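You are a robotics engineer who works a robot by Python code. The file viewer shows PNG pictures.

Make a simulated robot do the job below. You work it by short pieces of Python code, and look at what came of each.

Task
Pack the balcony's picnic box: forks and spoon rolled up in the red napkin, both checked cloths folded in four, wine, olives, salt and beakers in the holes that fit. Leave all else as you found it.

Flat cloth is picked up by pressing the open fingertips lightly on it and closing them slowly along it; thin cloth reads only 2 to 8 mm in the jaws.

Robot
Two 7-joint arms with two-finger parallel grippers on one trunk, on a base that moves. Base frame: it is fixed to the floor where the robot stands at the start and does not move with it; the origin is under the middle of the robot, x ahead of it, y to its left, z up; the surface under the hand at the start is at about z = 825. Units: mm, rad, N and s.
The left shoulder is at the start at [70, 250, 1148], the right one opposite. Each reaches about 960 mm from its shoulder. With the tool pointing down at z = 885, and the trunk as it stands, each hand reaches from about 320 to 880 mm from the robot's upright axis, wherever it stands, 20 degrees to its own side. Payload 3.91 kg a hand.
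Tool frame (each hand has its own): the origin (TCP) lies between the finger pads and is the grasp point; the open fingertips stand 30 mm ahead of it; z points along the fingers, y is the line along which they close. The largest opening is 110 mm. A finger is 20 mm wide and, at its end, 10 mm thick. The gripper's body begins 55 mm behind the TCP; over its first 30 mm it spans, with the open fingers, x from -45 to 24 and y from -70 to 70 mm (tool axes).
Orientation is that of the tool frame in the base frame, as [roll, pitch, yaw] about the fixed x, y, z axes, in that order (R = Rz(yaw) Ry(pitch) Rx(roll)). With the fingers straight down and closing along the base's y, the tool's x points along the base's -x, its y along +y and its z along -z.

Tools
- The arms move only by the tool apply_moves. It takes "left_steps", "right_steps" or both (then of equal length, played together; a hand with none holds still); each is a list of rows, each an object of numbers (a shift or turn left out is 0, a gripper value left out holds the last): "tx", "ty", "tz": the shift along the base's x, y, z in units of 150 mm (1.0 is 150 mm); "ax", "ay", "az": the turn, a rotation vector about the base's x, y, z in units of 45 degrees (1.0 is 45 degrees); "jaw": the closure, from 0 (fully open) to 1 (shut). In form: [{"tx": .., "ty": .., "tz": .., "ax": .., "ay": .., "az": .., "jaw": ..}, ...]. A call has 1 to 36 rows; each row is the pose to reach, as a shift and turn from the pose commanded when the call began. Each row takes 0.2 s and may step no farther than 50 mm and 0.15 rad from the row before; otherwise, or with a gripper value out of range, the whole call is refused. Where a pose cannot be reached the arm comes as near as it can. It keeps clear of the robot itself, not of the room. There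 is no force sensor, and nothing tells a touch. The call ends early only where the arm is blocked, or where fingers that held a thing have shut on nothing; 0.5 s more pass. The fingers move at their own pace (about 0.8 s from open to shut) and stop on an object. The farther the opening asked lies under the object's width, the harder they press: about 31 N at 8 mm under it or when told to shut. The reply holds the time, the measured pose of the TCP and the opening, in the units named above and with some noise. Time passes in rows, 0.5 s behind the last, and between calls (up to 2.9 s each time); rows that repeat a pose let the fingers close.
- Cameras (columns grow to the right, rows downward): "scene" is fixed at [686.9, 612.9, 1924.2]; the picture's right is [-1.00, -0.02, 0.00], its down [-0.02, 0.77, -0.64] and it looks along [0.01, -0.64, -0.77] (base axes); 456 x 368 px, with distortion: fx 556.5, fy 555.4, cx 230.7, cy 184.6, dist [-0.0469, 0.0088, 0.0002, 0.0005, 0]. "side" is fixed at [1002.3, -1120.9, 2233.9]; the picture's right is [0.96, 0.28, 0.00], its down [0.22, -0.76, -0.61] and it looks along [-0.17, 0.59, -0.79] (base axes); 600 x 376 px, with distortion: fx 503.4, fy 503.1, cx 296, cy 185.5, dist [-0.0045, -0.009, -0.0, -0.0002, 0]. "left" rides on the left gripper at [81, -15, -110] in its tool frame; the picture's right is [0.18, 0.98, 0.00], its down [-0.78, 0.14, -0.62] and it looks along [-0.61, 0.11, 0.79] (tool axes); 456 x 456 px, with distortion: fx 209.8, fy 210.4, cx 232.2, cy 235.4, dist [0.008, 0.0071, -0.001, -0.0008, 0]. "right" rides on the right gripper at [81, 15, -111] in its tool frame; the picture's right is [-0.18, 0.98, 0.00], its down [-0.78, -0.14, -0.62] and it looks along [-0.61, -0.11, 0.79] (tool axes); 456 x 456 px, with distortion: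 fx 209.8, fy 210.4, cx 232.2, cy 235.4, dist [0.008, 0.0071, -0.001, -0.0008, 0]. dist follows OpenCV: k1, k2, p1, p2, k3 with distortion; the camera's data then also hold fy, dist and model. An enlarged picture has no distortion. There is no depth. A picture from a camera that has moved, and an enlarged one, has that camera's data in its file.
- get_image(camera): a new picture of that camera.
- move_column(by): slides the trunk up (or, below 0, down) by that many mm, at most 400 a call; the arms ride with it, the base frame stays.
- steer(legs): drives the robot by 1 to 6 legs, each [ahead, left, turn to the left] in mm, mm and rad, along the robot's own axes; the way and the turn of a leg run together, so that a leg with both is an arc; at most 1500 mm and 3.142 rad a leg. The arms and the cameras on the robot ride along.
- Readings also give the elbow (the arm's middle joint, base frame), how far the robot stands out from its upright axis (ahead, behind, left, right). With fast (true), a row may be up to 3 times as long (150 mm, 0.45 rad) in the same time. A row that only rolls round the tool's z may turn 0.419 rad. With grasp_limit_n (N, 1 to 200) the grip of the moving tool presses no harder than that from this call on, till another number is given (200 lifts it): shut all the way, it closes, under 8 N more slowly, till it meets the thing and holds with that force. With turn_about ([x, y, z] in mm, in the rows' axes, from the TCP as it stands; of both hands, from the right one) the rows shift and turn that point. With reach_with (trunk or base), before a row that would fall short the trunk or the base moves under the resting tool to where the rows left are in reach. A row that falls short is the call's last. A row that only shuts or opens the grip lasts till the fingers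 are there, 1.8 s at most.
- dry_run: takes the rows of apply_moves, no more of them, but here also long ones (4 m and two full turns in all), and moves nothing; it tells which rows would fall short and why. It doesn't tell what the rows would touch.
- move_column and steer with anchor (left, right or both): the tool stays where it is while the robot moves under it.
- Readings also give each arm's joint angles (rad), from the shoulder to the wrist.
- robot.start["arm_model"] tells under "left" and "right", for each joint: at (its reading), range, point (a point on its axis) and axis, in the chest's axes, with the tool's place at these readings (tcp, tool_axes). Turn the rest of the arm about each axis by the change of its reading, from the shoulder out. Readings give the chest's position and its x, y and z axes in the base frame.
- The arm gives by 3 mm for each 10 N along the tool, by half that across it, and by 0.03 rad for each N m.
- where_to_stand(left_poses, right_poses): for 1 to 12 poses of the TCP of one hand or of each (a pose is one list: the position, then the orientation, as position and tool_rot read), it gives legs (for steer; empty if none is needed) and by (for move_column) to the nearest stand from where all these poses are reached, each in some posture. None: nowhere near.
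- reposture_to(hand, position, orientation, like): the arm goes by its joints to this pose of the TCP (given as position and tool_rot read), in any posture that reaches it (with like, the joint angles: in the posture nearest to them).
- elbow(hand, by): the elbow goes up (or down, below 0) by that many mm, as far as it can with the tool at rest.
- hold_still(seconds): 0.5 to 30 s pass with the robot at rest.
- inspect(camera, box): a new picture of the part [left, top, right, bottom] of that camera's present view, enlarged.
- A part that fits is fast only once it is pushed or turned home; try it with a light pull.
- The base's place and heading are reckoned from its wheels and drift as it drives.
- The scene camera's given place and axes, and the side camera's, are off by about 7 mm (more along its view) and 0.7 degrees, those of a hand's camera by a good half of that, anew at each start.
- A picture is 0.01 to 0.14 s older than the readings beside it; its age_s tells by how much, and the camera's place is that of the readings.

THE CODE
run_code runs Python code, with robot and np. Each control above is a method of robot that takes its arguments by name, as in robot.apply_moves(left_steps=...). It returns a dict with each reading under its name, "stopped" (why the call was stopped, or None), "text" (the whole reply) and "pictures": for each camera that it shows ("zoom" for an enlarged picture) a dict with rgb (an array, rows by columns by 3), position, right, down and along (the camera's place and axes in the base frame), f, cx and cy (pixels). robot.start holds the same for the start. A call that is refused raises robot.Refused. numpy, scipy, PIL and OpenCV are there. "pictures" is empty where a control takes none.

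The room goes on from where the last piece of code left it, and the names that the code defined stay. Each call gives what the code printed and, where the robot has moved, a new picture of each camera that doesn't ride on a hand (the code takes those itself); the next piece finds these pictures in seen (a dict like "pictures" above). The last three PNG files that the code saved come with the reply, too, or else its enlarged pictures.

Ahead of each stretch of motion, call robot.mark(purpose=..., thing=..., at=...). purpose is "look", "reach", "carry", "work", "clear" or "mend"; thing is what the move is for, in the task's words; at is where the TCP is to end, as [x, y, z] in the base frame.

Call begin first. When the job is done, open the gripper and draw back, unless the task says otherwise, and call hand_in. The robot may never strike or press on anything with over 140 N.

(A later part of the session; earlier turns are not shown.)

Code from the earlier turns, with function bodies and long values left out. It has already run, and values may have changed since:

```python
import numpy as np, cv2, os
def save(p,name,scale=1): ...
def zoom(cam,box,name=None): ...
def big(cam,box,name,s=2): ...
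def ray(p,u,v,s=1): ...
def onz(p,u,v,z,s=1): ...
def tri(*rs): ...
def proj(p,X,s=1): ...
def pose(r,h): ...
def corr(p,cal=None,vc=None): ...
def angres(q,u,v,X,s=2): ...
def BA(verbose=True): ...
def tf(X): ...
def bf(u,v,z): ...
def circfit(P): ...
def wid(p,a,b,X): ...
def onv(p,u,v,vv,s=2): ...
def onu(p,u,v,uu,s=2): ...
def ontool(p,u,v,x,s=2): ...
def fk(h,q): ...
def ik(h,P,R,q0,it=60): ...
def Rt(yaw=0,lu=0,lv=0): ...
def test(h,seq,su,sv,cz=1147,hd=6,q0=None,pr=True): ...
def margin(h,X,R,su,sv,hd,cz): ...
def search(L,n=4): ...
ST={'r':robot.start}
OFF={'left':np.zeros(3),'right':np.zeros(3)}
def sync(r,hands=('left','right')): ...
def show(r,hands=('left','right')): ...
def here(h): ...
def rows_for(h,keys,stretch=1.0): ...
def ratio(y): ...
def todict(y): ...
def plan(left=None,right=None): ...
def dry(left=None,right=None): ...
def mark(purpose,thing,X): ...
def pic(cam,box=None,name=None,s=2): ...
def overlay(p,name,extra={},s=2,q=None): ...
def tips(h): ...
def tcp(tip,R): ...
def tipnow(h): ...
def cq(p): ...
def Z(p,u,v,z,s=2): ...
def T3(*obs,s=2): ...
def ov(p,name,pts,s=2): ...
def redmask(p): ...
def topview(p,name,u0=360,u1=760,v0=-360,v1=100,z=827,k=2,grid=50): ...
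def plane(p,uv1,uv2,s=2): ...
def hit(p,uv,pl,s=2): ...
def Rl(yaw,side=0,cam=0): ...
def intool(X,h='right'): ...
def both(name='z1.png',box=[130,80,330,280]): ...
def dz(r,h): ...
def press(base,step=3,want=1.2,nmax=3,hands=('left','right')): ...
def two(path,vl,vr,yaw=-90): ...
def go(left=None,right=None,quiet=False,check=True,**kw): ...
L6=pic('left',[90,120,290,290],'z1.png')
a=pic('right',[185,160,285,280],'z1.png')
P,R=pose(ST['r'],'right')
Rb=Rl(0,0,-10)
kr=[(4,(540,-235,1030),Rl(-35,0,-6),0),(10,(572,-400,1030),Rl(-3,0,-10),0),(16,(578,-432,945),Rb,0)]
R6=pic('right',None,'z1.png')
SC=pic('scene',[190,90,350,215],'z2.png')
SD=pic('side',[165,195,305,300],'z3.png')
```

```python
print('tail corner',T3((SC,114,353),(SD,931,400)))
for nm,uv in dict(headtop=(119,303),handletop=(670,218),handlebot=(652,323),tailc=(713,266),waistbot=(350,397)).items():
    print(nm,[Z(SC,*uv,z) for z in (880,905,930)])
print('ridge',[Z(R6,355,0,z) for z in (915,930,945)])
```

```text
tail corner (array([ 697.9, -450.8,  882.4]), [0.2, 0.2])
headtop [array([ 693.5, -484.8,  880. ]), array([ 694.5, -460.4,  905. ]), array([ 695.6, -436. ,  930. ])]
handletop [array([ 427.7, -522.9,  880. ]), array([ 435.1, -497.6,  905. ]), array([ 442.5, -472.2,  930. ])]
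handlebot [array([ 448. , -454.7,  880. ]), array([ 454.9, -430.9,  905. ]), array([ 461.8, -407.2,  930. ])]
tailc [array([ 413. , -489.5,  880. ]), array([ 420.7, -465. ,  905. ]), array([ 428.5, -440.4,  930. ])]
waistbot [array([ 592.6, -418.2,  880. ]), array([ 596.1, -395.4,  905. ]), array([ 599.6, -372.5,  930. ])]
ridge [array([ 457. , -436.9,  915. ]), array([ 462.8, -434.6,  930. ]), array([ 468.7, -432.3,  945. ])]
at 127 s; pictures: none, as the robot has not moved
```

```python
def Rv(l,lu=8): return Rt(0,lu,-l)
kr=[(4,tcp((573,-434,882),Rv(0)),Rv(0),0),(8,tcp((572,-462,860),Rv(10,6)),Rv(10,6),0),(13,tcp((572,-501,847),Rv(27,4)),Rv(27,4),0)]
mark('carry','napkin roll',tcp((572,-501,847),Rv(27,4)))
r=go(right=kr)
R6=pic('right',None,'z1.png'); SC=pic('scene',[190,90,350,215],'z2.png')
```

```text
13 rows
right at [ 573.4 -514.6  873.8] meas-cmd [-0.4  0.1  0.1] rot err 0.002 open 5.4 q [1.374, 1.199, -1.929, 1.934, -1.36, 0.848, -2.599]
at 132 s; pictures: scene, side, z1.png, z2.png
```

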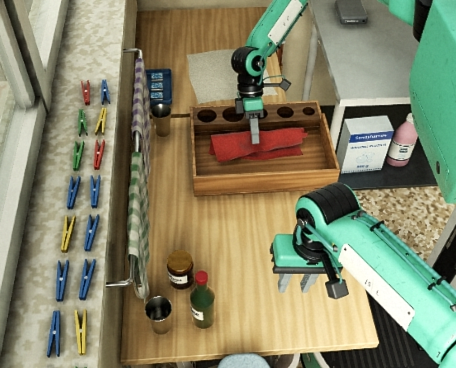

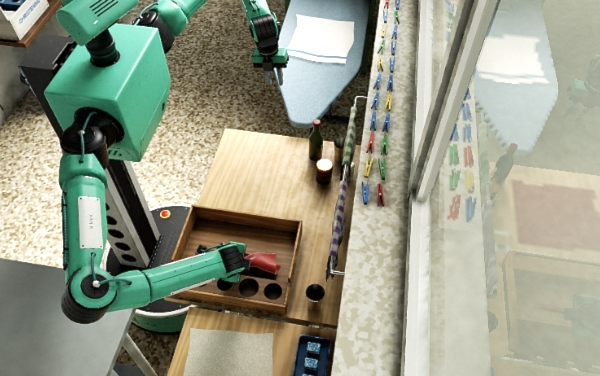

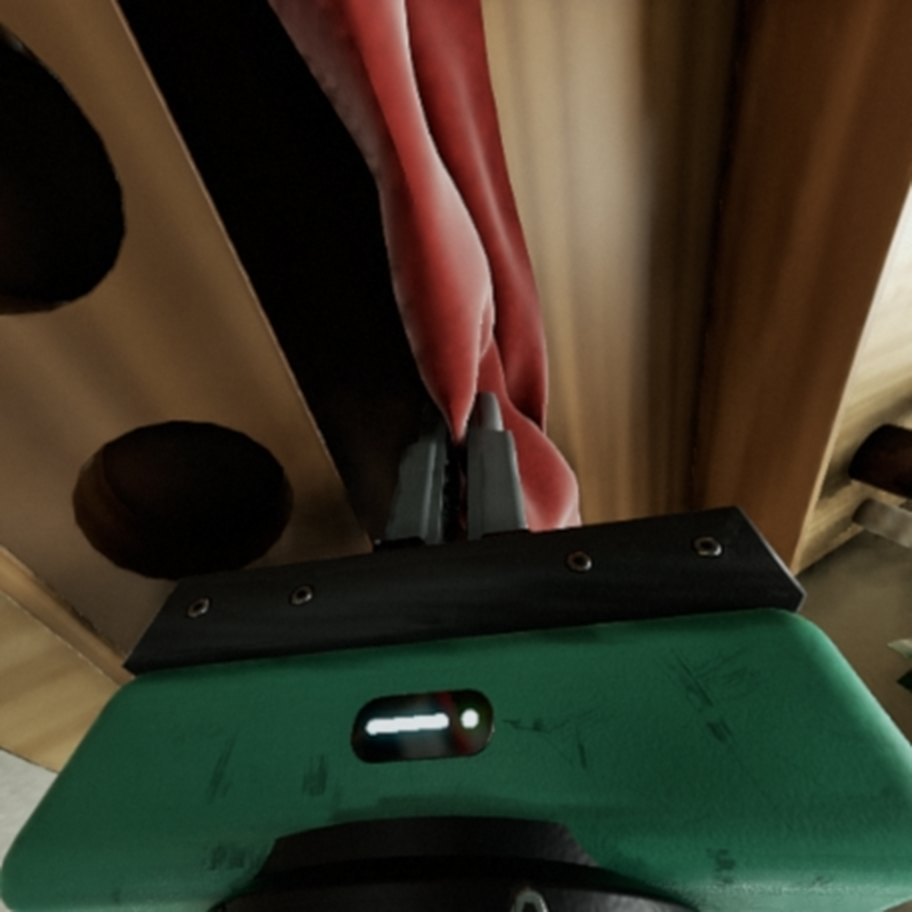

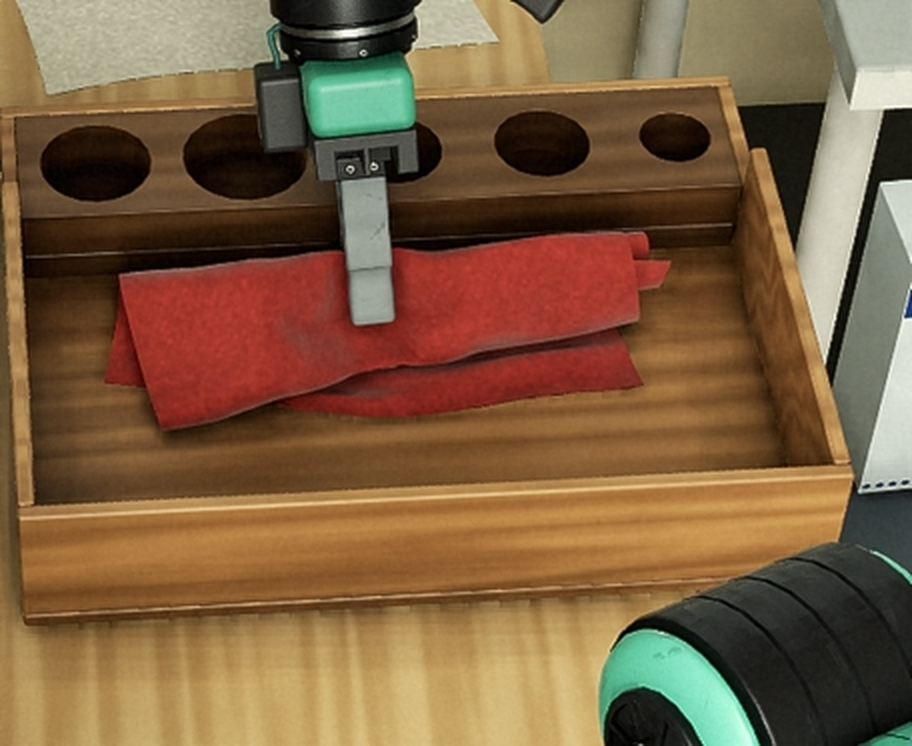

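```python
print('tail edge',Z(SC,642,384,834),Z(SC,395,416,834),Z(SC,106,381,834),'roll side',Z(SC,400,365,845),Z(SC,165,428,845))
kr=[(5,tcp((572,-520,848),Rv(6,4)),Rv(6,4),0),(8,tcp((572,-515,847),Rv(-10,3)),Rv(-10,3),0),(12,tcp((572,-503,845),Rv(-28,2)),Rv(-28,2),0)]
r=go(right=kr)
R6=pic('right',None,'z1.png'); SD=pic('side',[165,195,305,300],'z2.png')
```

```text
tail edge [ 446.7 -458.8  834. ] [ 566.4 -446.7  834. ] [ 700.7 -478.7  834. ] roll side [ 562. -469.  845.] [ 675.5 -436.9  845. ]
12 rows
right at [ 573.4 -487.5  874.6] meas-cmd [0.5 1.4 3.1] rot err 0.005 open 5.4 q [1.538, 0.707, -2.152, 2.014, -1.943, 1.534, -1.74]
at 140 s; pictures: scene, side, z1.png, z2.png
```

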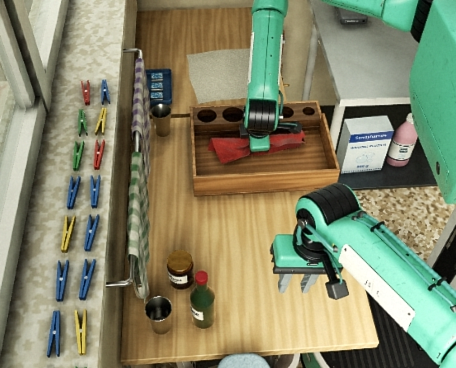

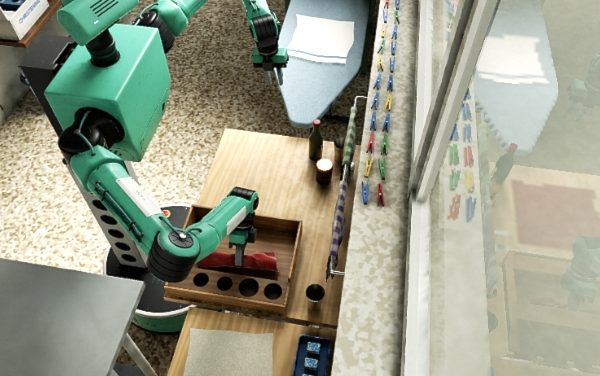

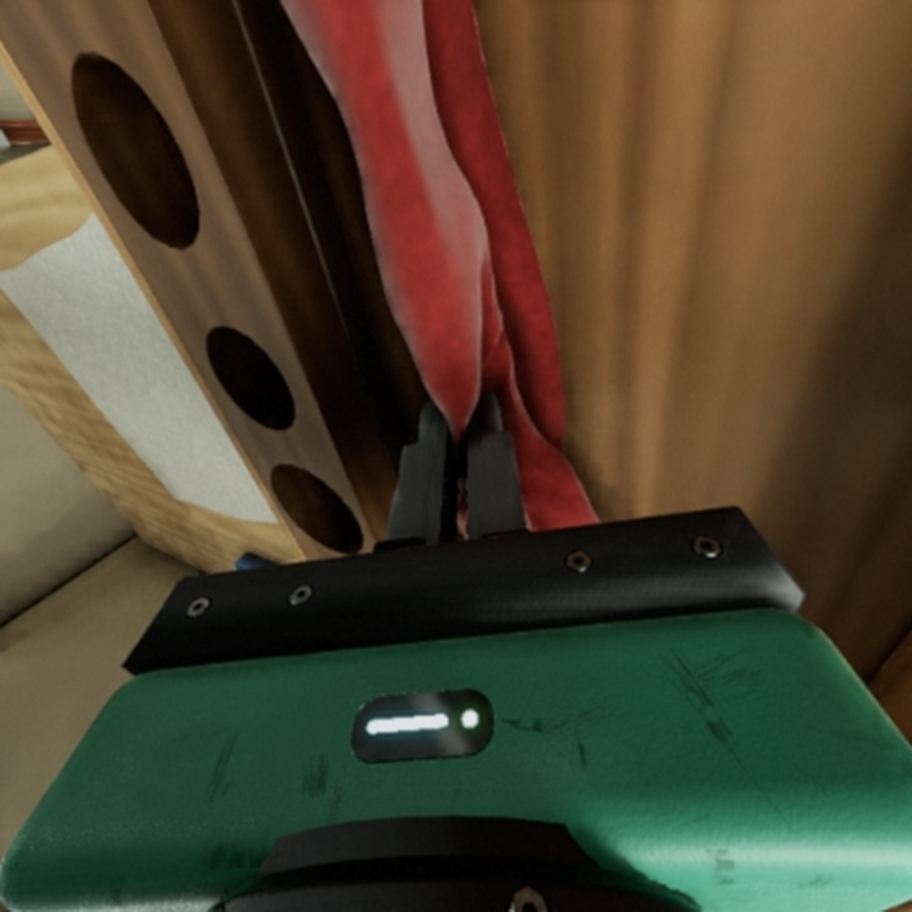

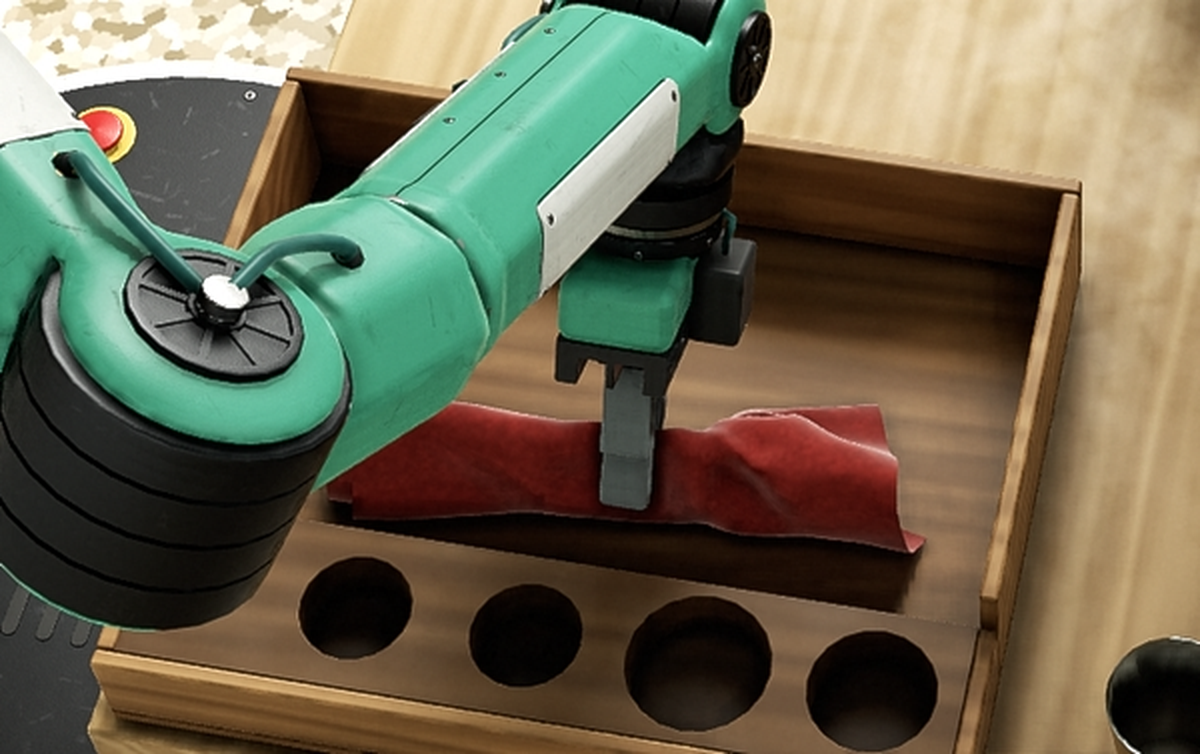

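```python
mark('clear','napkin roll',(640,-330,1080))
R28=Rv(-28,2)
kr=[(2,tcp((572,-502,851),R28),R28,20),(6,tcp((572,-474,895),R28),R28,24),(13,(640,-340,1075),Rt(-35,-10,8),30)]
r=go(right=kr,grasp_limit_n=200)
SC=pic('scene',[190,90,350,215],'z2.png'); SD=pic('side',[165,195,305,300],'z3.png')
topview(SD,'z1.png',u0=370,u1=760,v0=-640,v1=-320,z=845,k=2.4)
```

```text
15 rows
right at [ 639.3 -339.4 1075.1] meas-cmd [-0.7  0.6  0.1] rot err 0.003 open 28.5 q [1.754, 0.604, -1.766, 2.035, -1.672, 1.536, -1.096]
at 145 s; pictures: scene, side, z2.png, z3.png, z1.png
```

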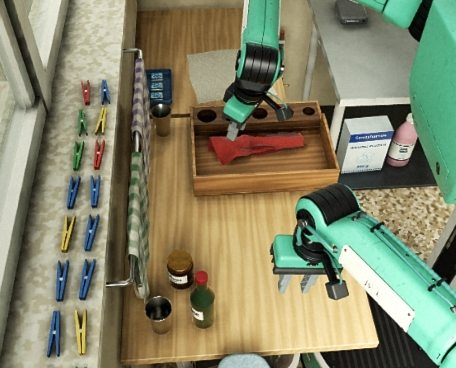

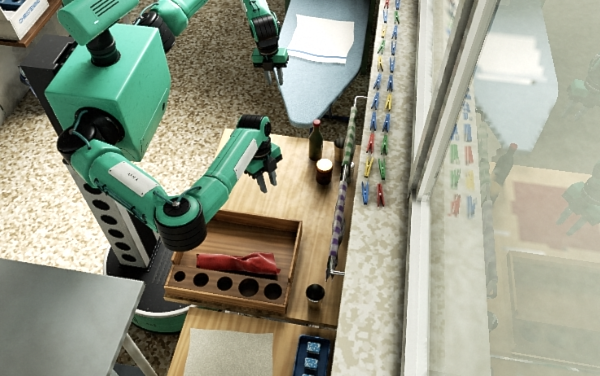

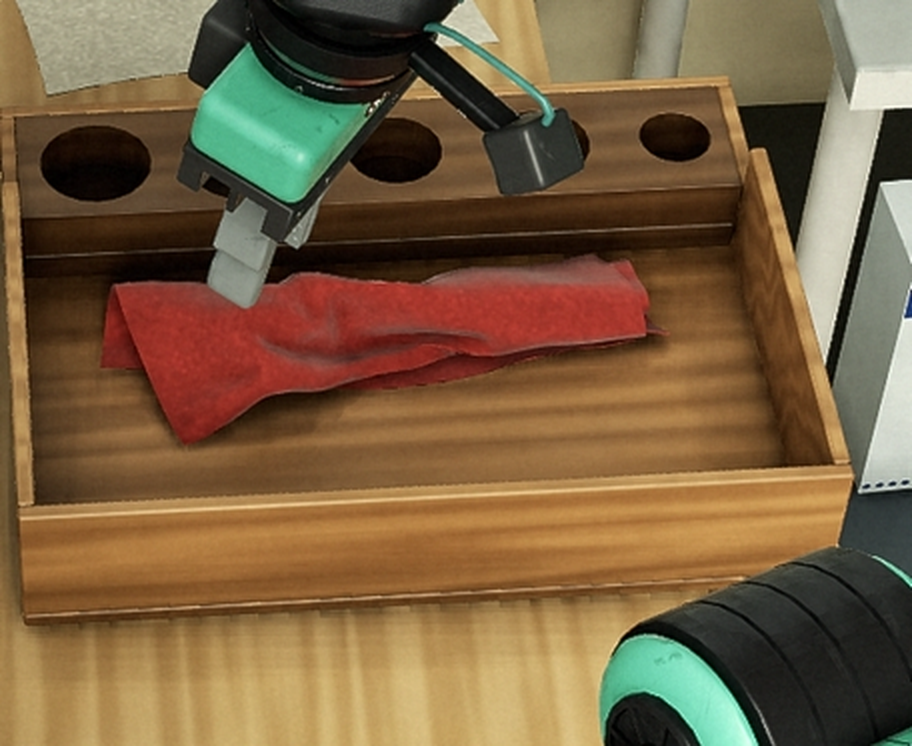

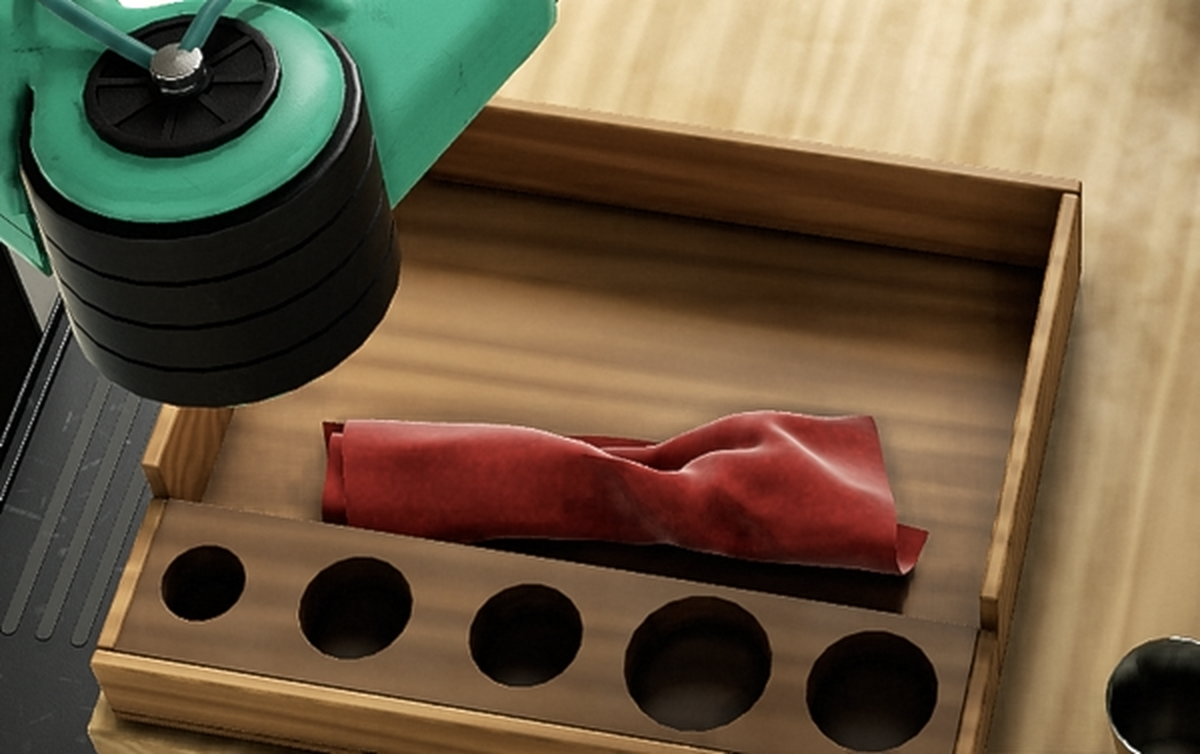

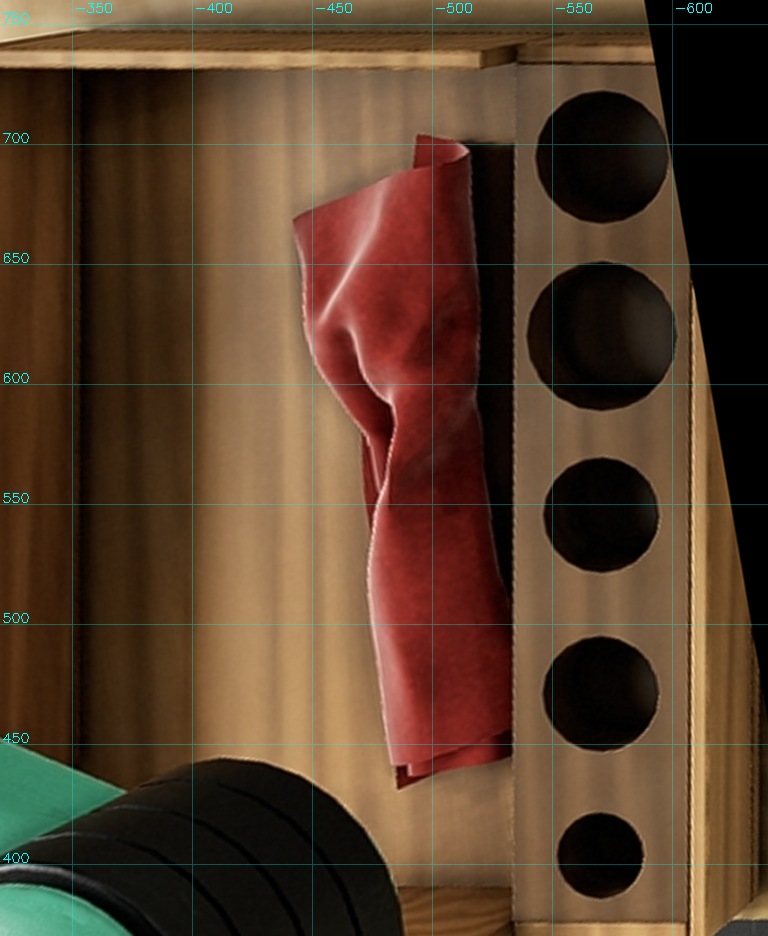

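```python
RR=Rt(-90,-30); AX=tf(RR[:,2]); RAIL=np.array([861,0,1085.3])
def railtip(v,d,du=0): return RAIL+[0,v,0]+d*AX+du*tf(RR[:,1])
print(AX*100,tf(RR[:,1])*100)
kl=[(6,(730,10,1165),Rt(-90,-22),34),(10,tcp(railtip(-28,-50),RR),RR,34),(13,tcp(railtip(-28,-24),RR),RR,34)]
kr=[(6,(740,-265,1160),Rt(-72,-24),34),(10,tcp(railtip(-227,-50),RR),RR,34),(13,tcp(railtip(-227,-24),RR),RR,34)]
mark('reach','green checked cloth',tcp(railtip(-227,10),RR))
go(left=kl,right=kr)
a=pic('left',[110,40,350,280]); b=pic('right',[110,40,350,280])
ov(a,'z1.png',[(861,v,1085.3) for v in range(-60,50,10)]+[(859,-3,1094)]); ov(b,'z2.png',[(861,v,1085.3) for v in range(-330,-140,10)]+[(858,-252,1094)])
SD=pic('side',[300,95,400,200],'z3.png')
```

```text
[ 50.    0.  -86.6] [86.6  0.  50. ]
13 rows
left at [ 834.1  -28.6 1132.2] meas-cmd [ 0.1 -0.6  0.2] rot err 0.005 open 32.6 q [1.885, 0.644, -1.904, 1.67, 1.337, -1.141, -0.456]
right at [ 834.  -226.  1132.8] meas-cmd [0.  1.  0.7] rot err 0.003 open 32.3 q [1.712, 0.302, -1.653, 1.491, -1.932, 1.347, -0.332]
at 149 s; pictures: scene, side, z1.png, z2.png, z3.png
```

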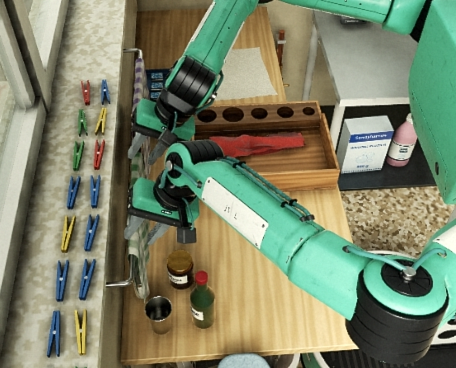

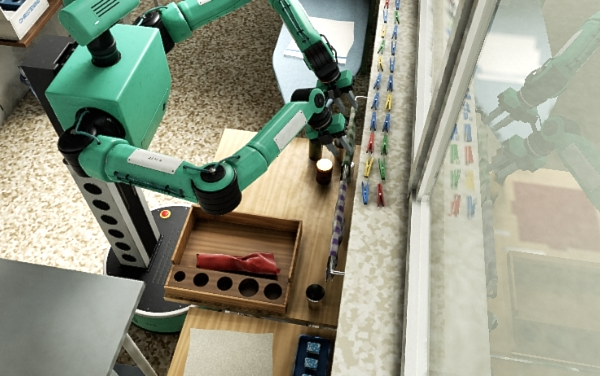

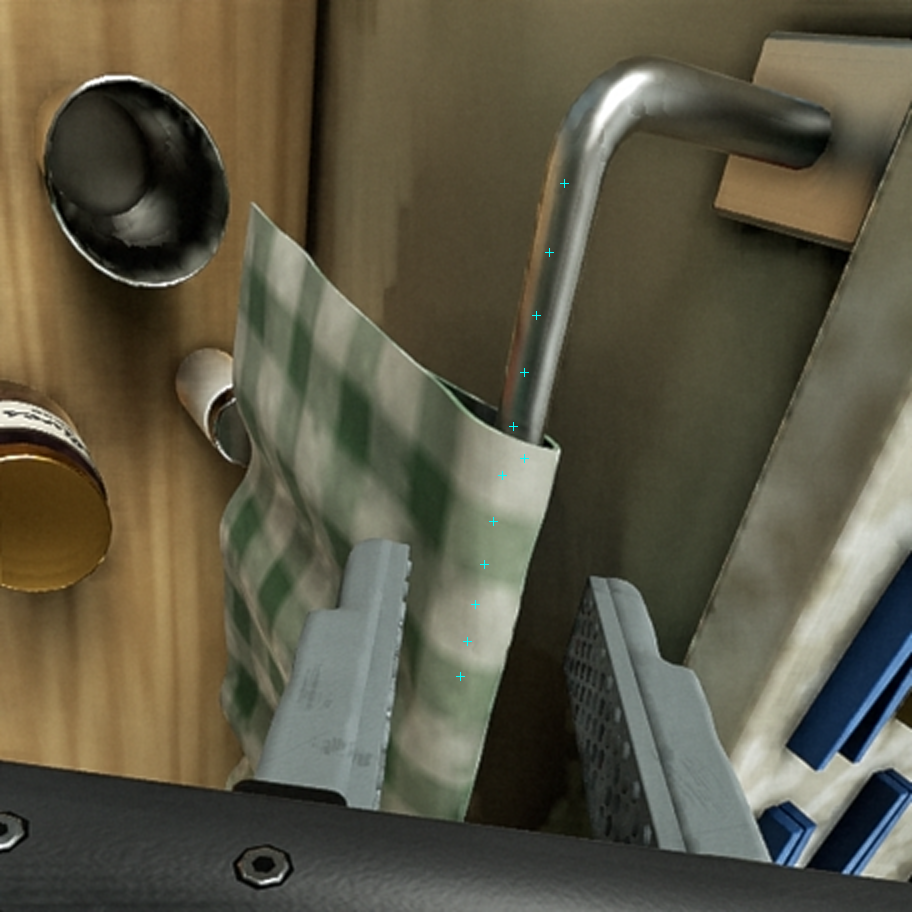

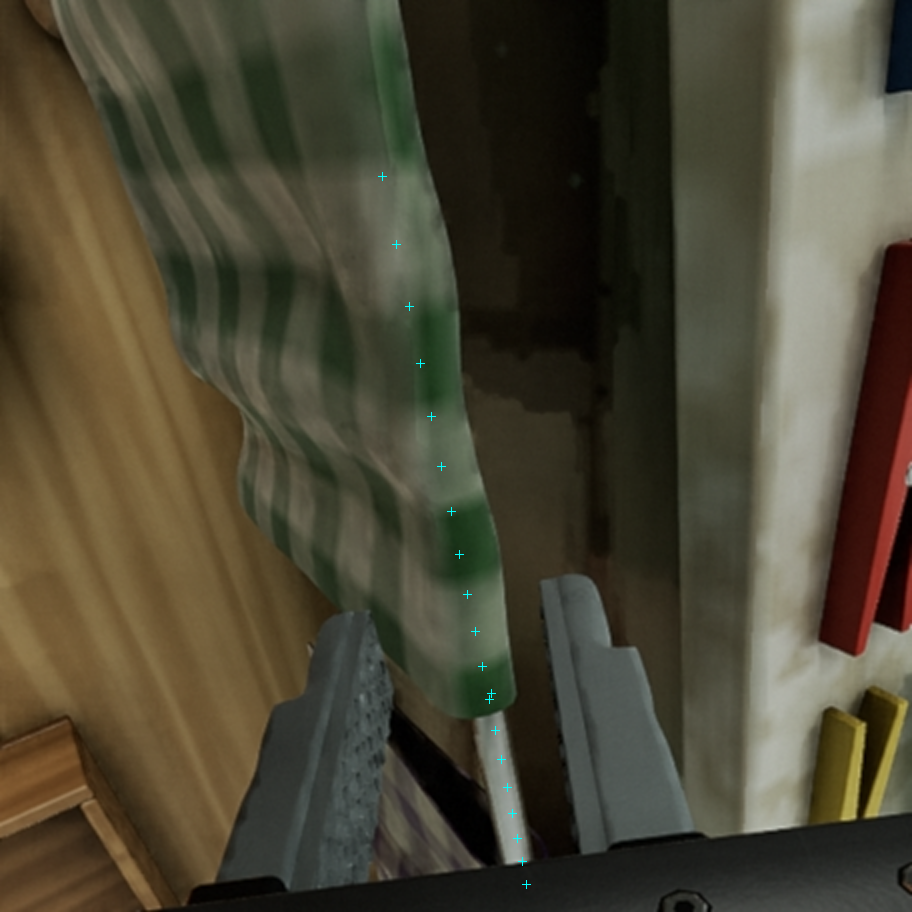

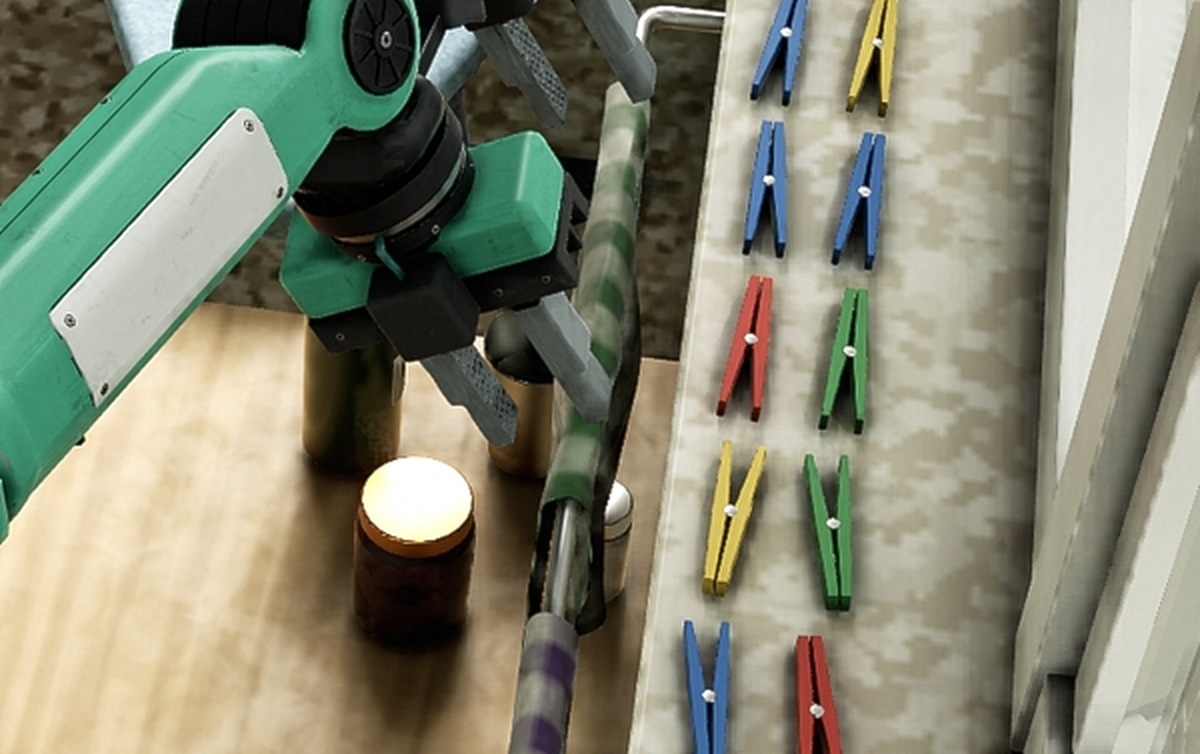

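```python
go(left=[(4,tcp(railtip(-26,10,1.8),RR),RR,33)],right=[(4,tcp(railtip(-230,10,-0.6),RR),RR,33)])
r=go(left=[(3,None,None,10),(4,None,None,0)],right=[(3,None,None,10),(4,None,None,0)],grasp_limit_n=10)
a,b=both(box=[130,80,330,280])
```

```text
4 rows
left at [ 852.2  -26.9 1103.4] meas-cmd [-0.4 -0.9 -0.1] rot err 0.005 open 32.6 q [1.841, 0.616, -1.93, 1.609, 1.314, -1.087, -0.469]
right at [ 850.2 -229.4 1102.6] meas-cmd [-0.2  0.6  0.3] rot err 0.003 open 32.3 q [1.667, 0.291, -1.676, 1.44, -1.965, 1.299, -0.353]
4 rows
left at [ 852.2  -26.6 1102.9] meas-cmd [-0.3 -0.6 -0.6] rot err 0.002 open 12.5 q [1.84, 0.618, -1.929, 1.613, 1.307, -1.087, -0.466]
right at [ 851.2 -229.  1103. ] meas-cmd [0.7 1.  0.7] rot err 0.005 open 12.8 q [1.667, 0.291, -1.674, 1.438, -1.965, 1.297, -0.351]
at 154 s; pictures: scene, side, z1.png
```

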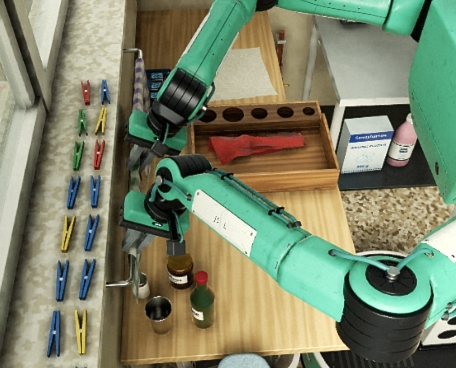

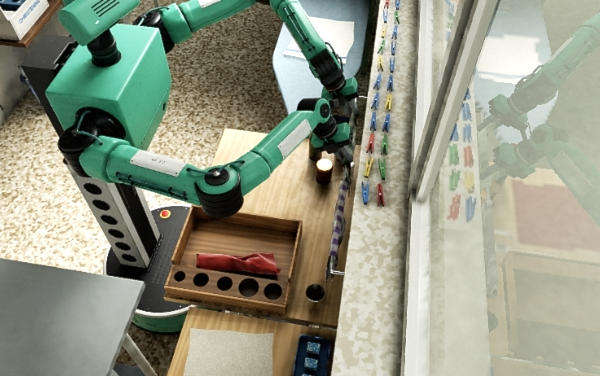

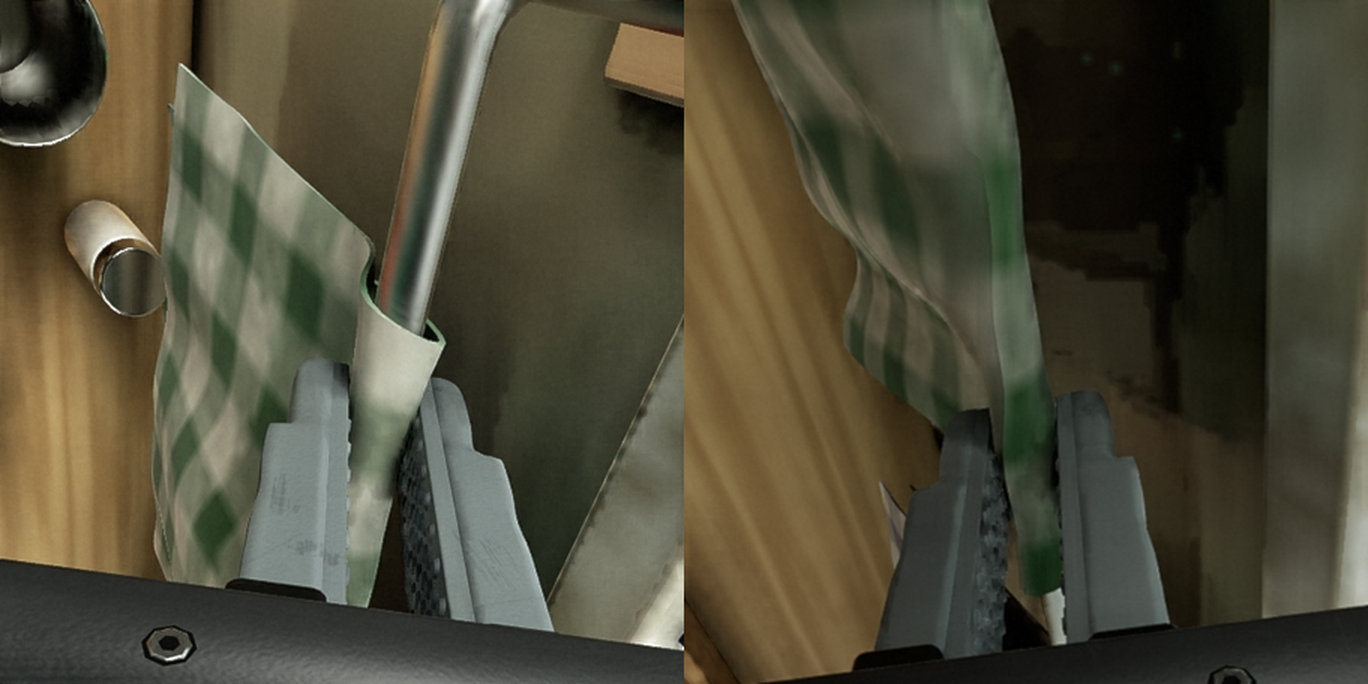

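```python
mark('work','green checked cloth',tcp(railtip(-230,-16),RR))
r=go(left=[(3,tcp(railtip(-26,2,1.8),RR),RR,0),(10,tcp(railtip(-26,-14,1.8),RR),RR,0)],right=[(3,tcp(railtip(-230,2,-0.3),RR),RR,0),(10,tcp(railtip(-230,-14,-0.3),RR),RR,0)])
a,b=both(box=[130,80,330,280])
```

```text
10 rows
left at [ 841.   -26.7 1124.4] meas-cmd [ 0.4 -0.7  0.1] rot err 0.003 open 11.2 q [1.871, 0.637, -1.911, 1.651, 1.326, -1.122, -0.464]
right at [ 838.2 -229.1 1124. ] meas-cmd [-0.5  0.9  0.7] rot err 0.006 open 2.6 q [1.707, 0.304, -1.672, 1.482, -1.937, 1.321, -0.335]
at 157 s; pictures: scene, side, z1.png
```

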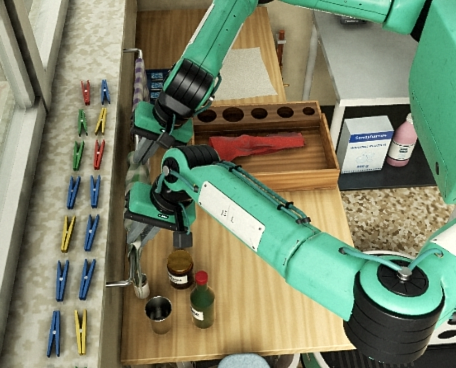

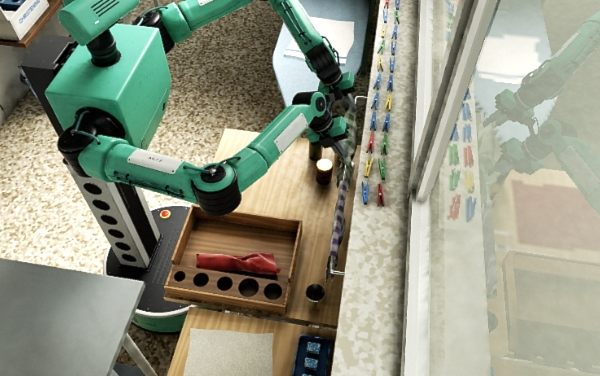

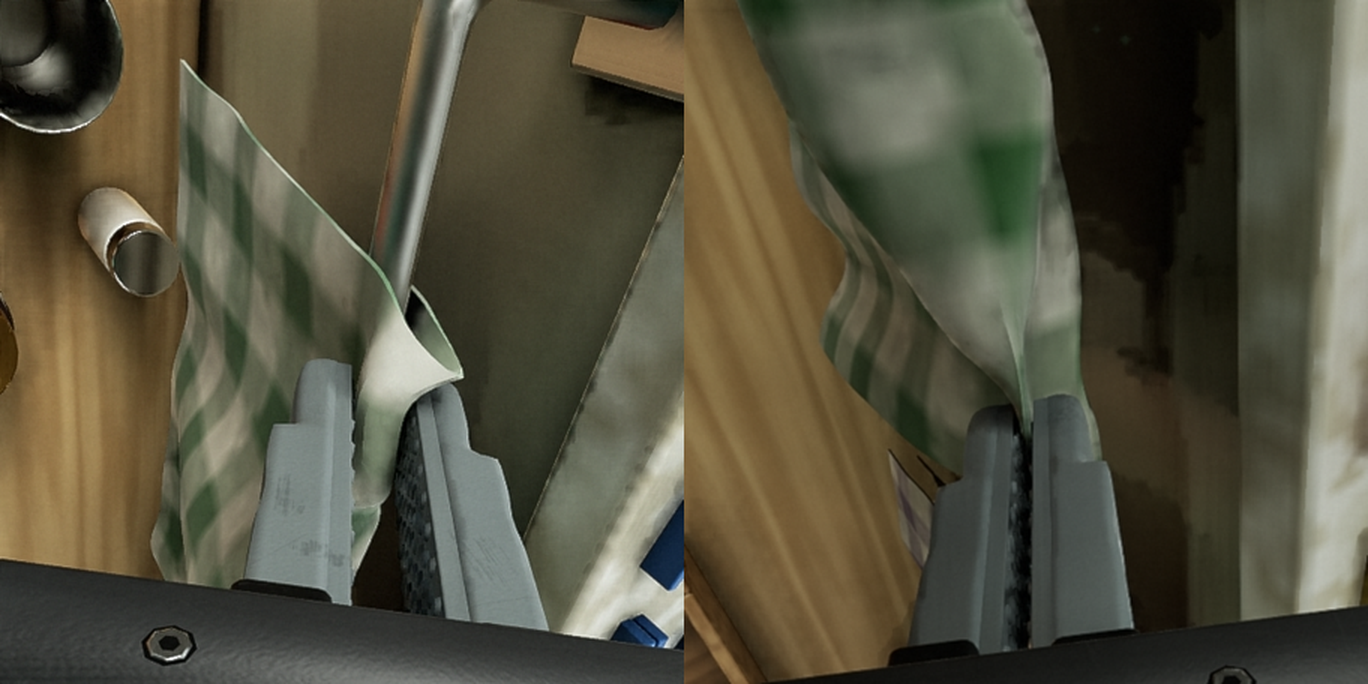

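```python
r=go(left=[(1,None,None,0)],right=[(1,None,None,0)],grasp_limit_n=200)
a=pic('left',[175,140,305,270],'z1.png'); b=pic('right',[165,140,295,270],'z2.png')
```

```text
1 rows
left at [ 840.3  -27.  1124.1] meas-cmd [-0.2 -1.  -0.2] rot err 0.004 open 9.0 q [1.869, 0.639, -1.909, 1.651, 1.328, -1.124, -0.464]
right at [ 838.1 -229.2 1124.4] meas-cmd [-0.6  0.8  1.1] rot err 0.004 open 2.6 q [1.707, 0.305, -1.672, 1.482, -1.934, 1.321, -0.337]
at 159 s; pictures: scene, side, z1.png, z2.png
```

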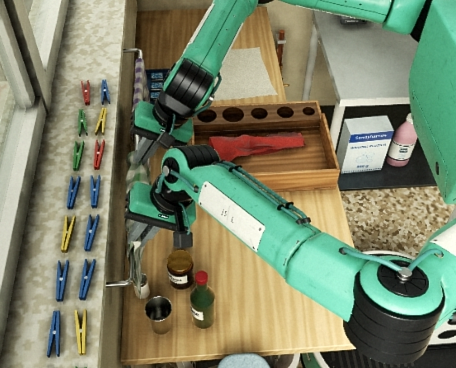

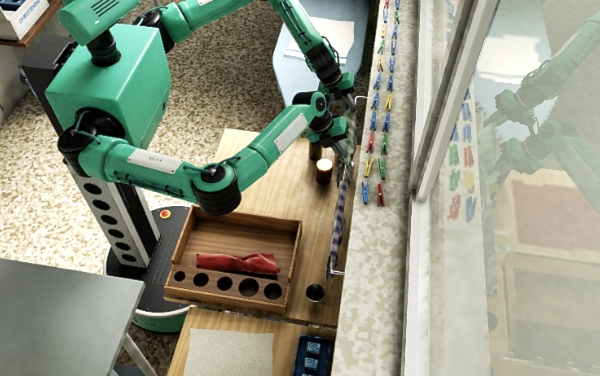

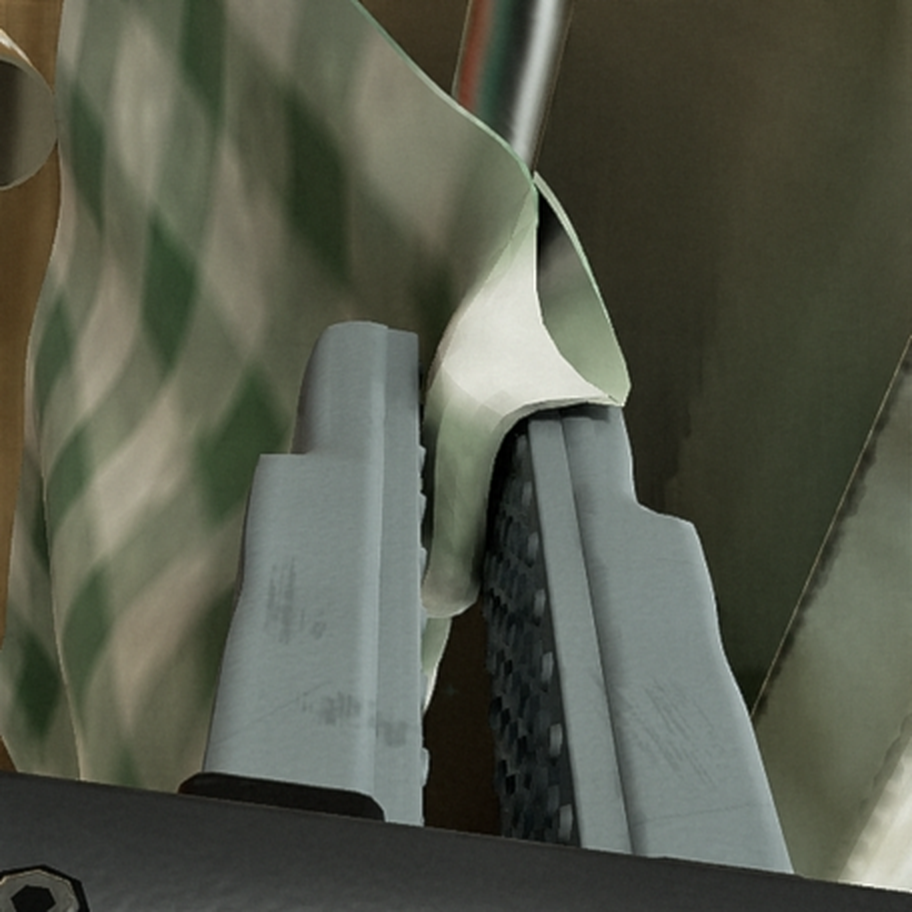

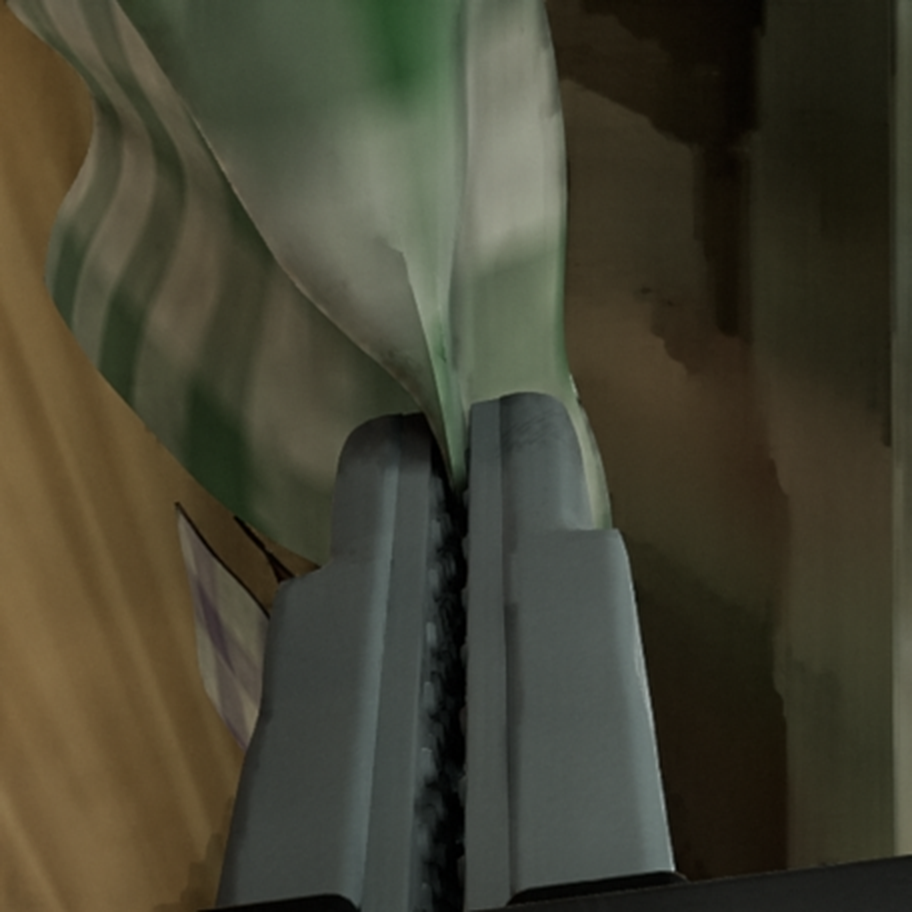

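```python
def pair(path):
    """path rows: (t, tip u, v of left, v of right, tip z, lean toward +u, opening)"""
    return {h:[(p[0],tcp((p[1],p[2+i],p[4]),Rt(-90,p[5])),Rt(-90,p[5]),p[6]) for p in path] for i,h in enumerate(('left','right'))}
k=pair([(5,851,-27,-229,1165,-26,0),(10,828,-30,-232,1232,-22,0),(14,770,-38,-240,1240,-20,0),(19,700,-50,-252,1185,-18,0),(27,692,-53,-255,1010,-15,0)])
mark('carry','green checked cloth',tcp((530,-255,838),Rt(-90,-45)))
r=go(**k)
a,b=both(box=[90,40,370,320]); SD=pic('side',[250,110,370,230],'z2.png'); SC=pic('scene',[140,170,300,330],'z3.png')
```

```text
27 rows
left at [ 683.9  -53.9 1038.8] meas-cmd [-0.4 -0.9 -0.1] rot err 0.005 open 8.6 q [1.822, 0.689, -1.974, 2.007, 1.379, -1.211, -0.211]
right at [ 683.7 -253.7 1039.6] meas-cmd [-0.6  1.3  0.6] rot err 0.004 open 2.2 q [1.607, 0.447, -1.693, 1.878, -1.838, 1.424, -0.112]
at 166 s; pictures: scene, side, z1.png, z2.png, z3.png
```

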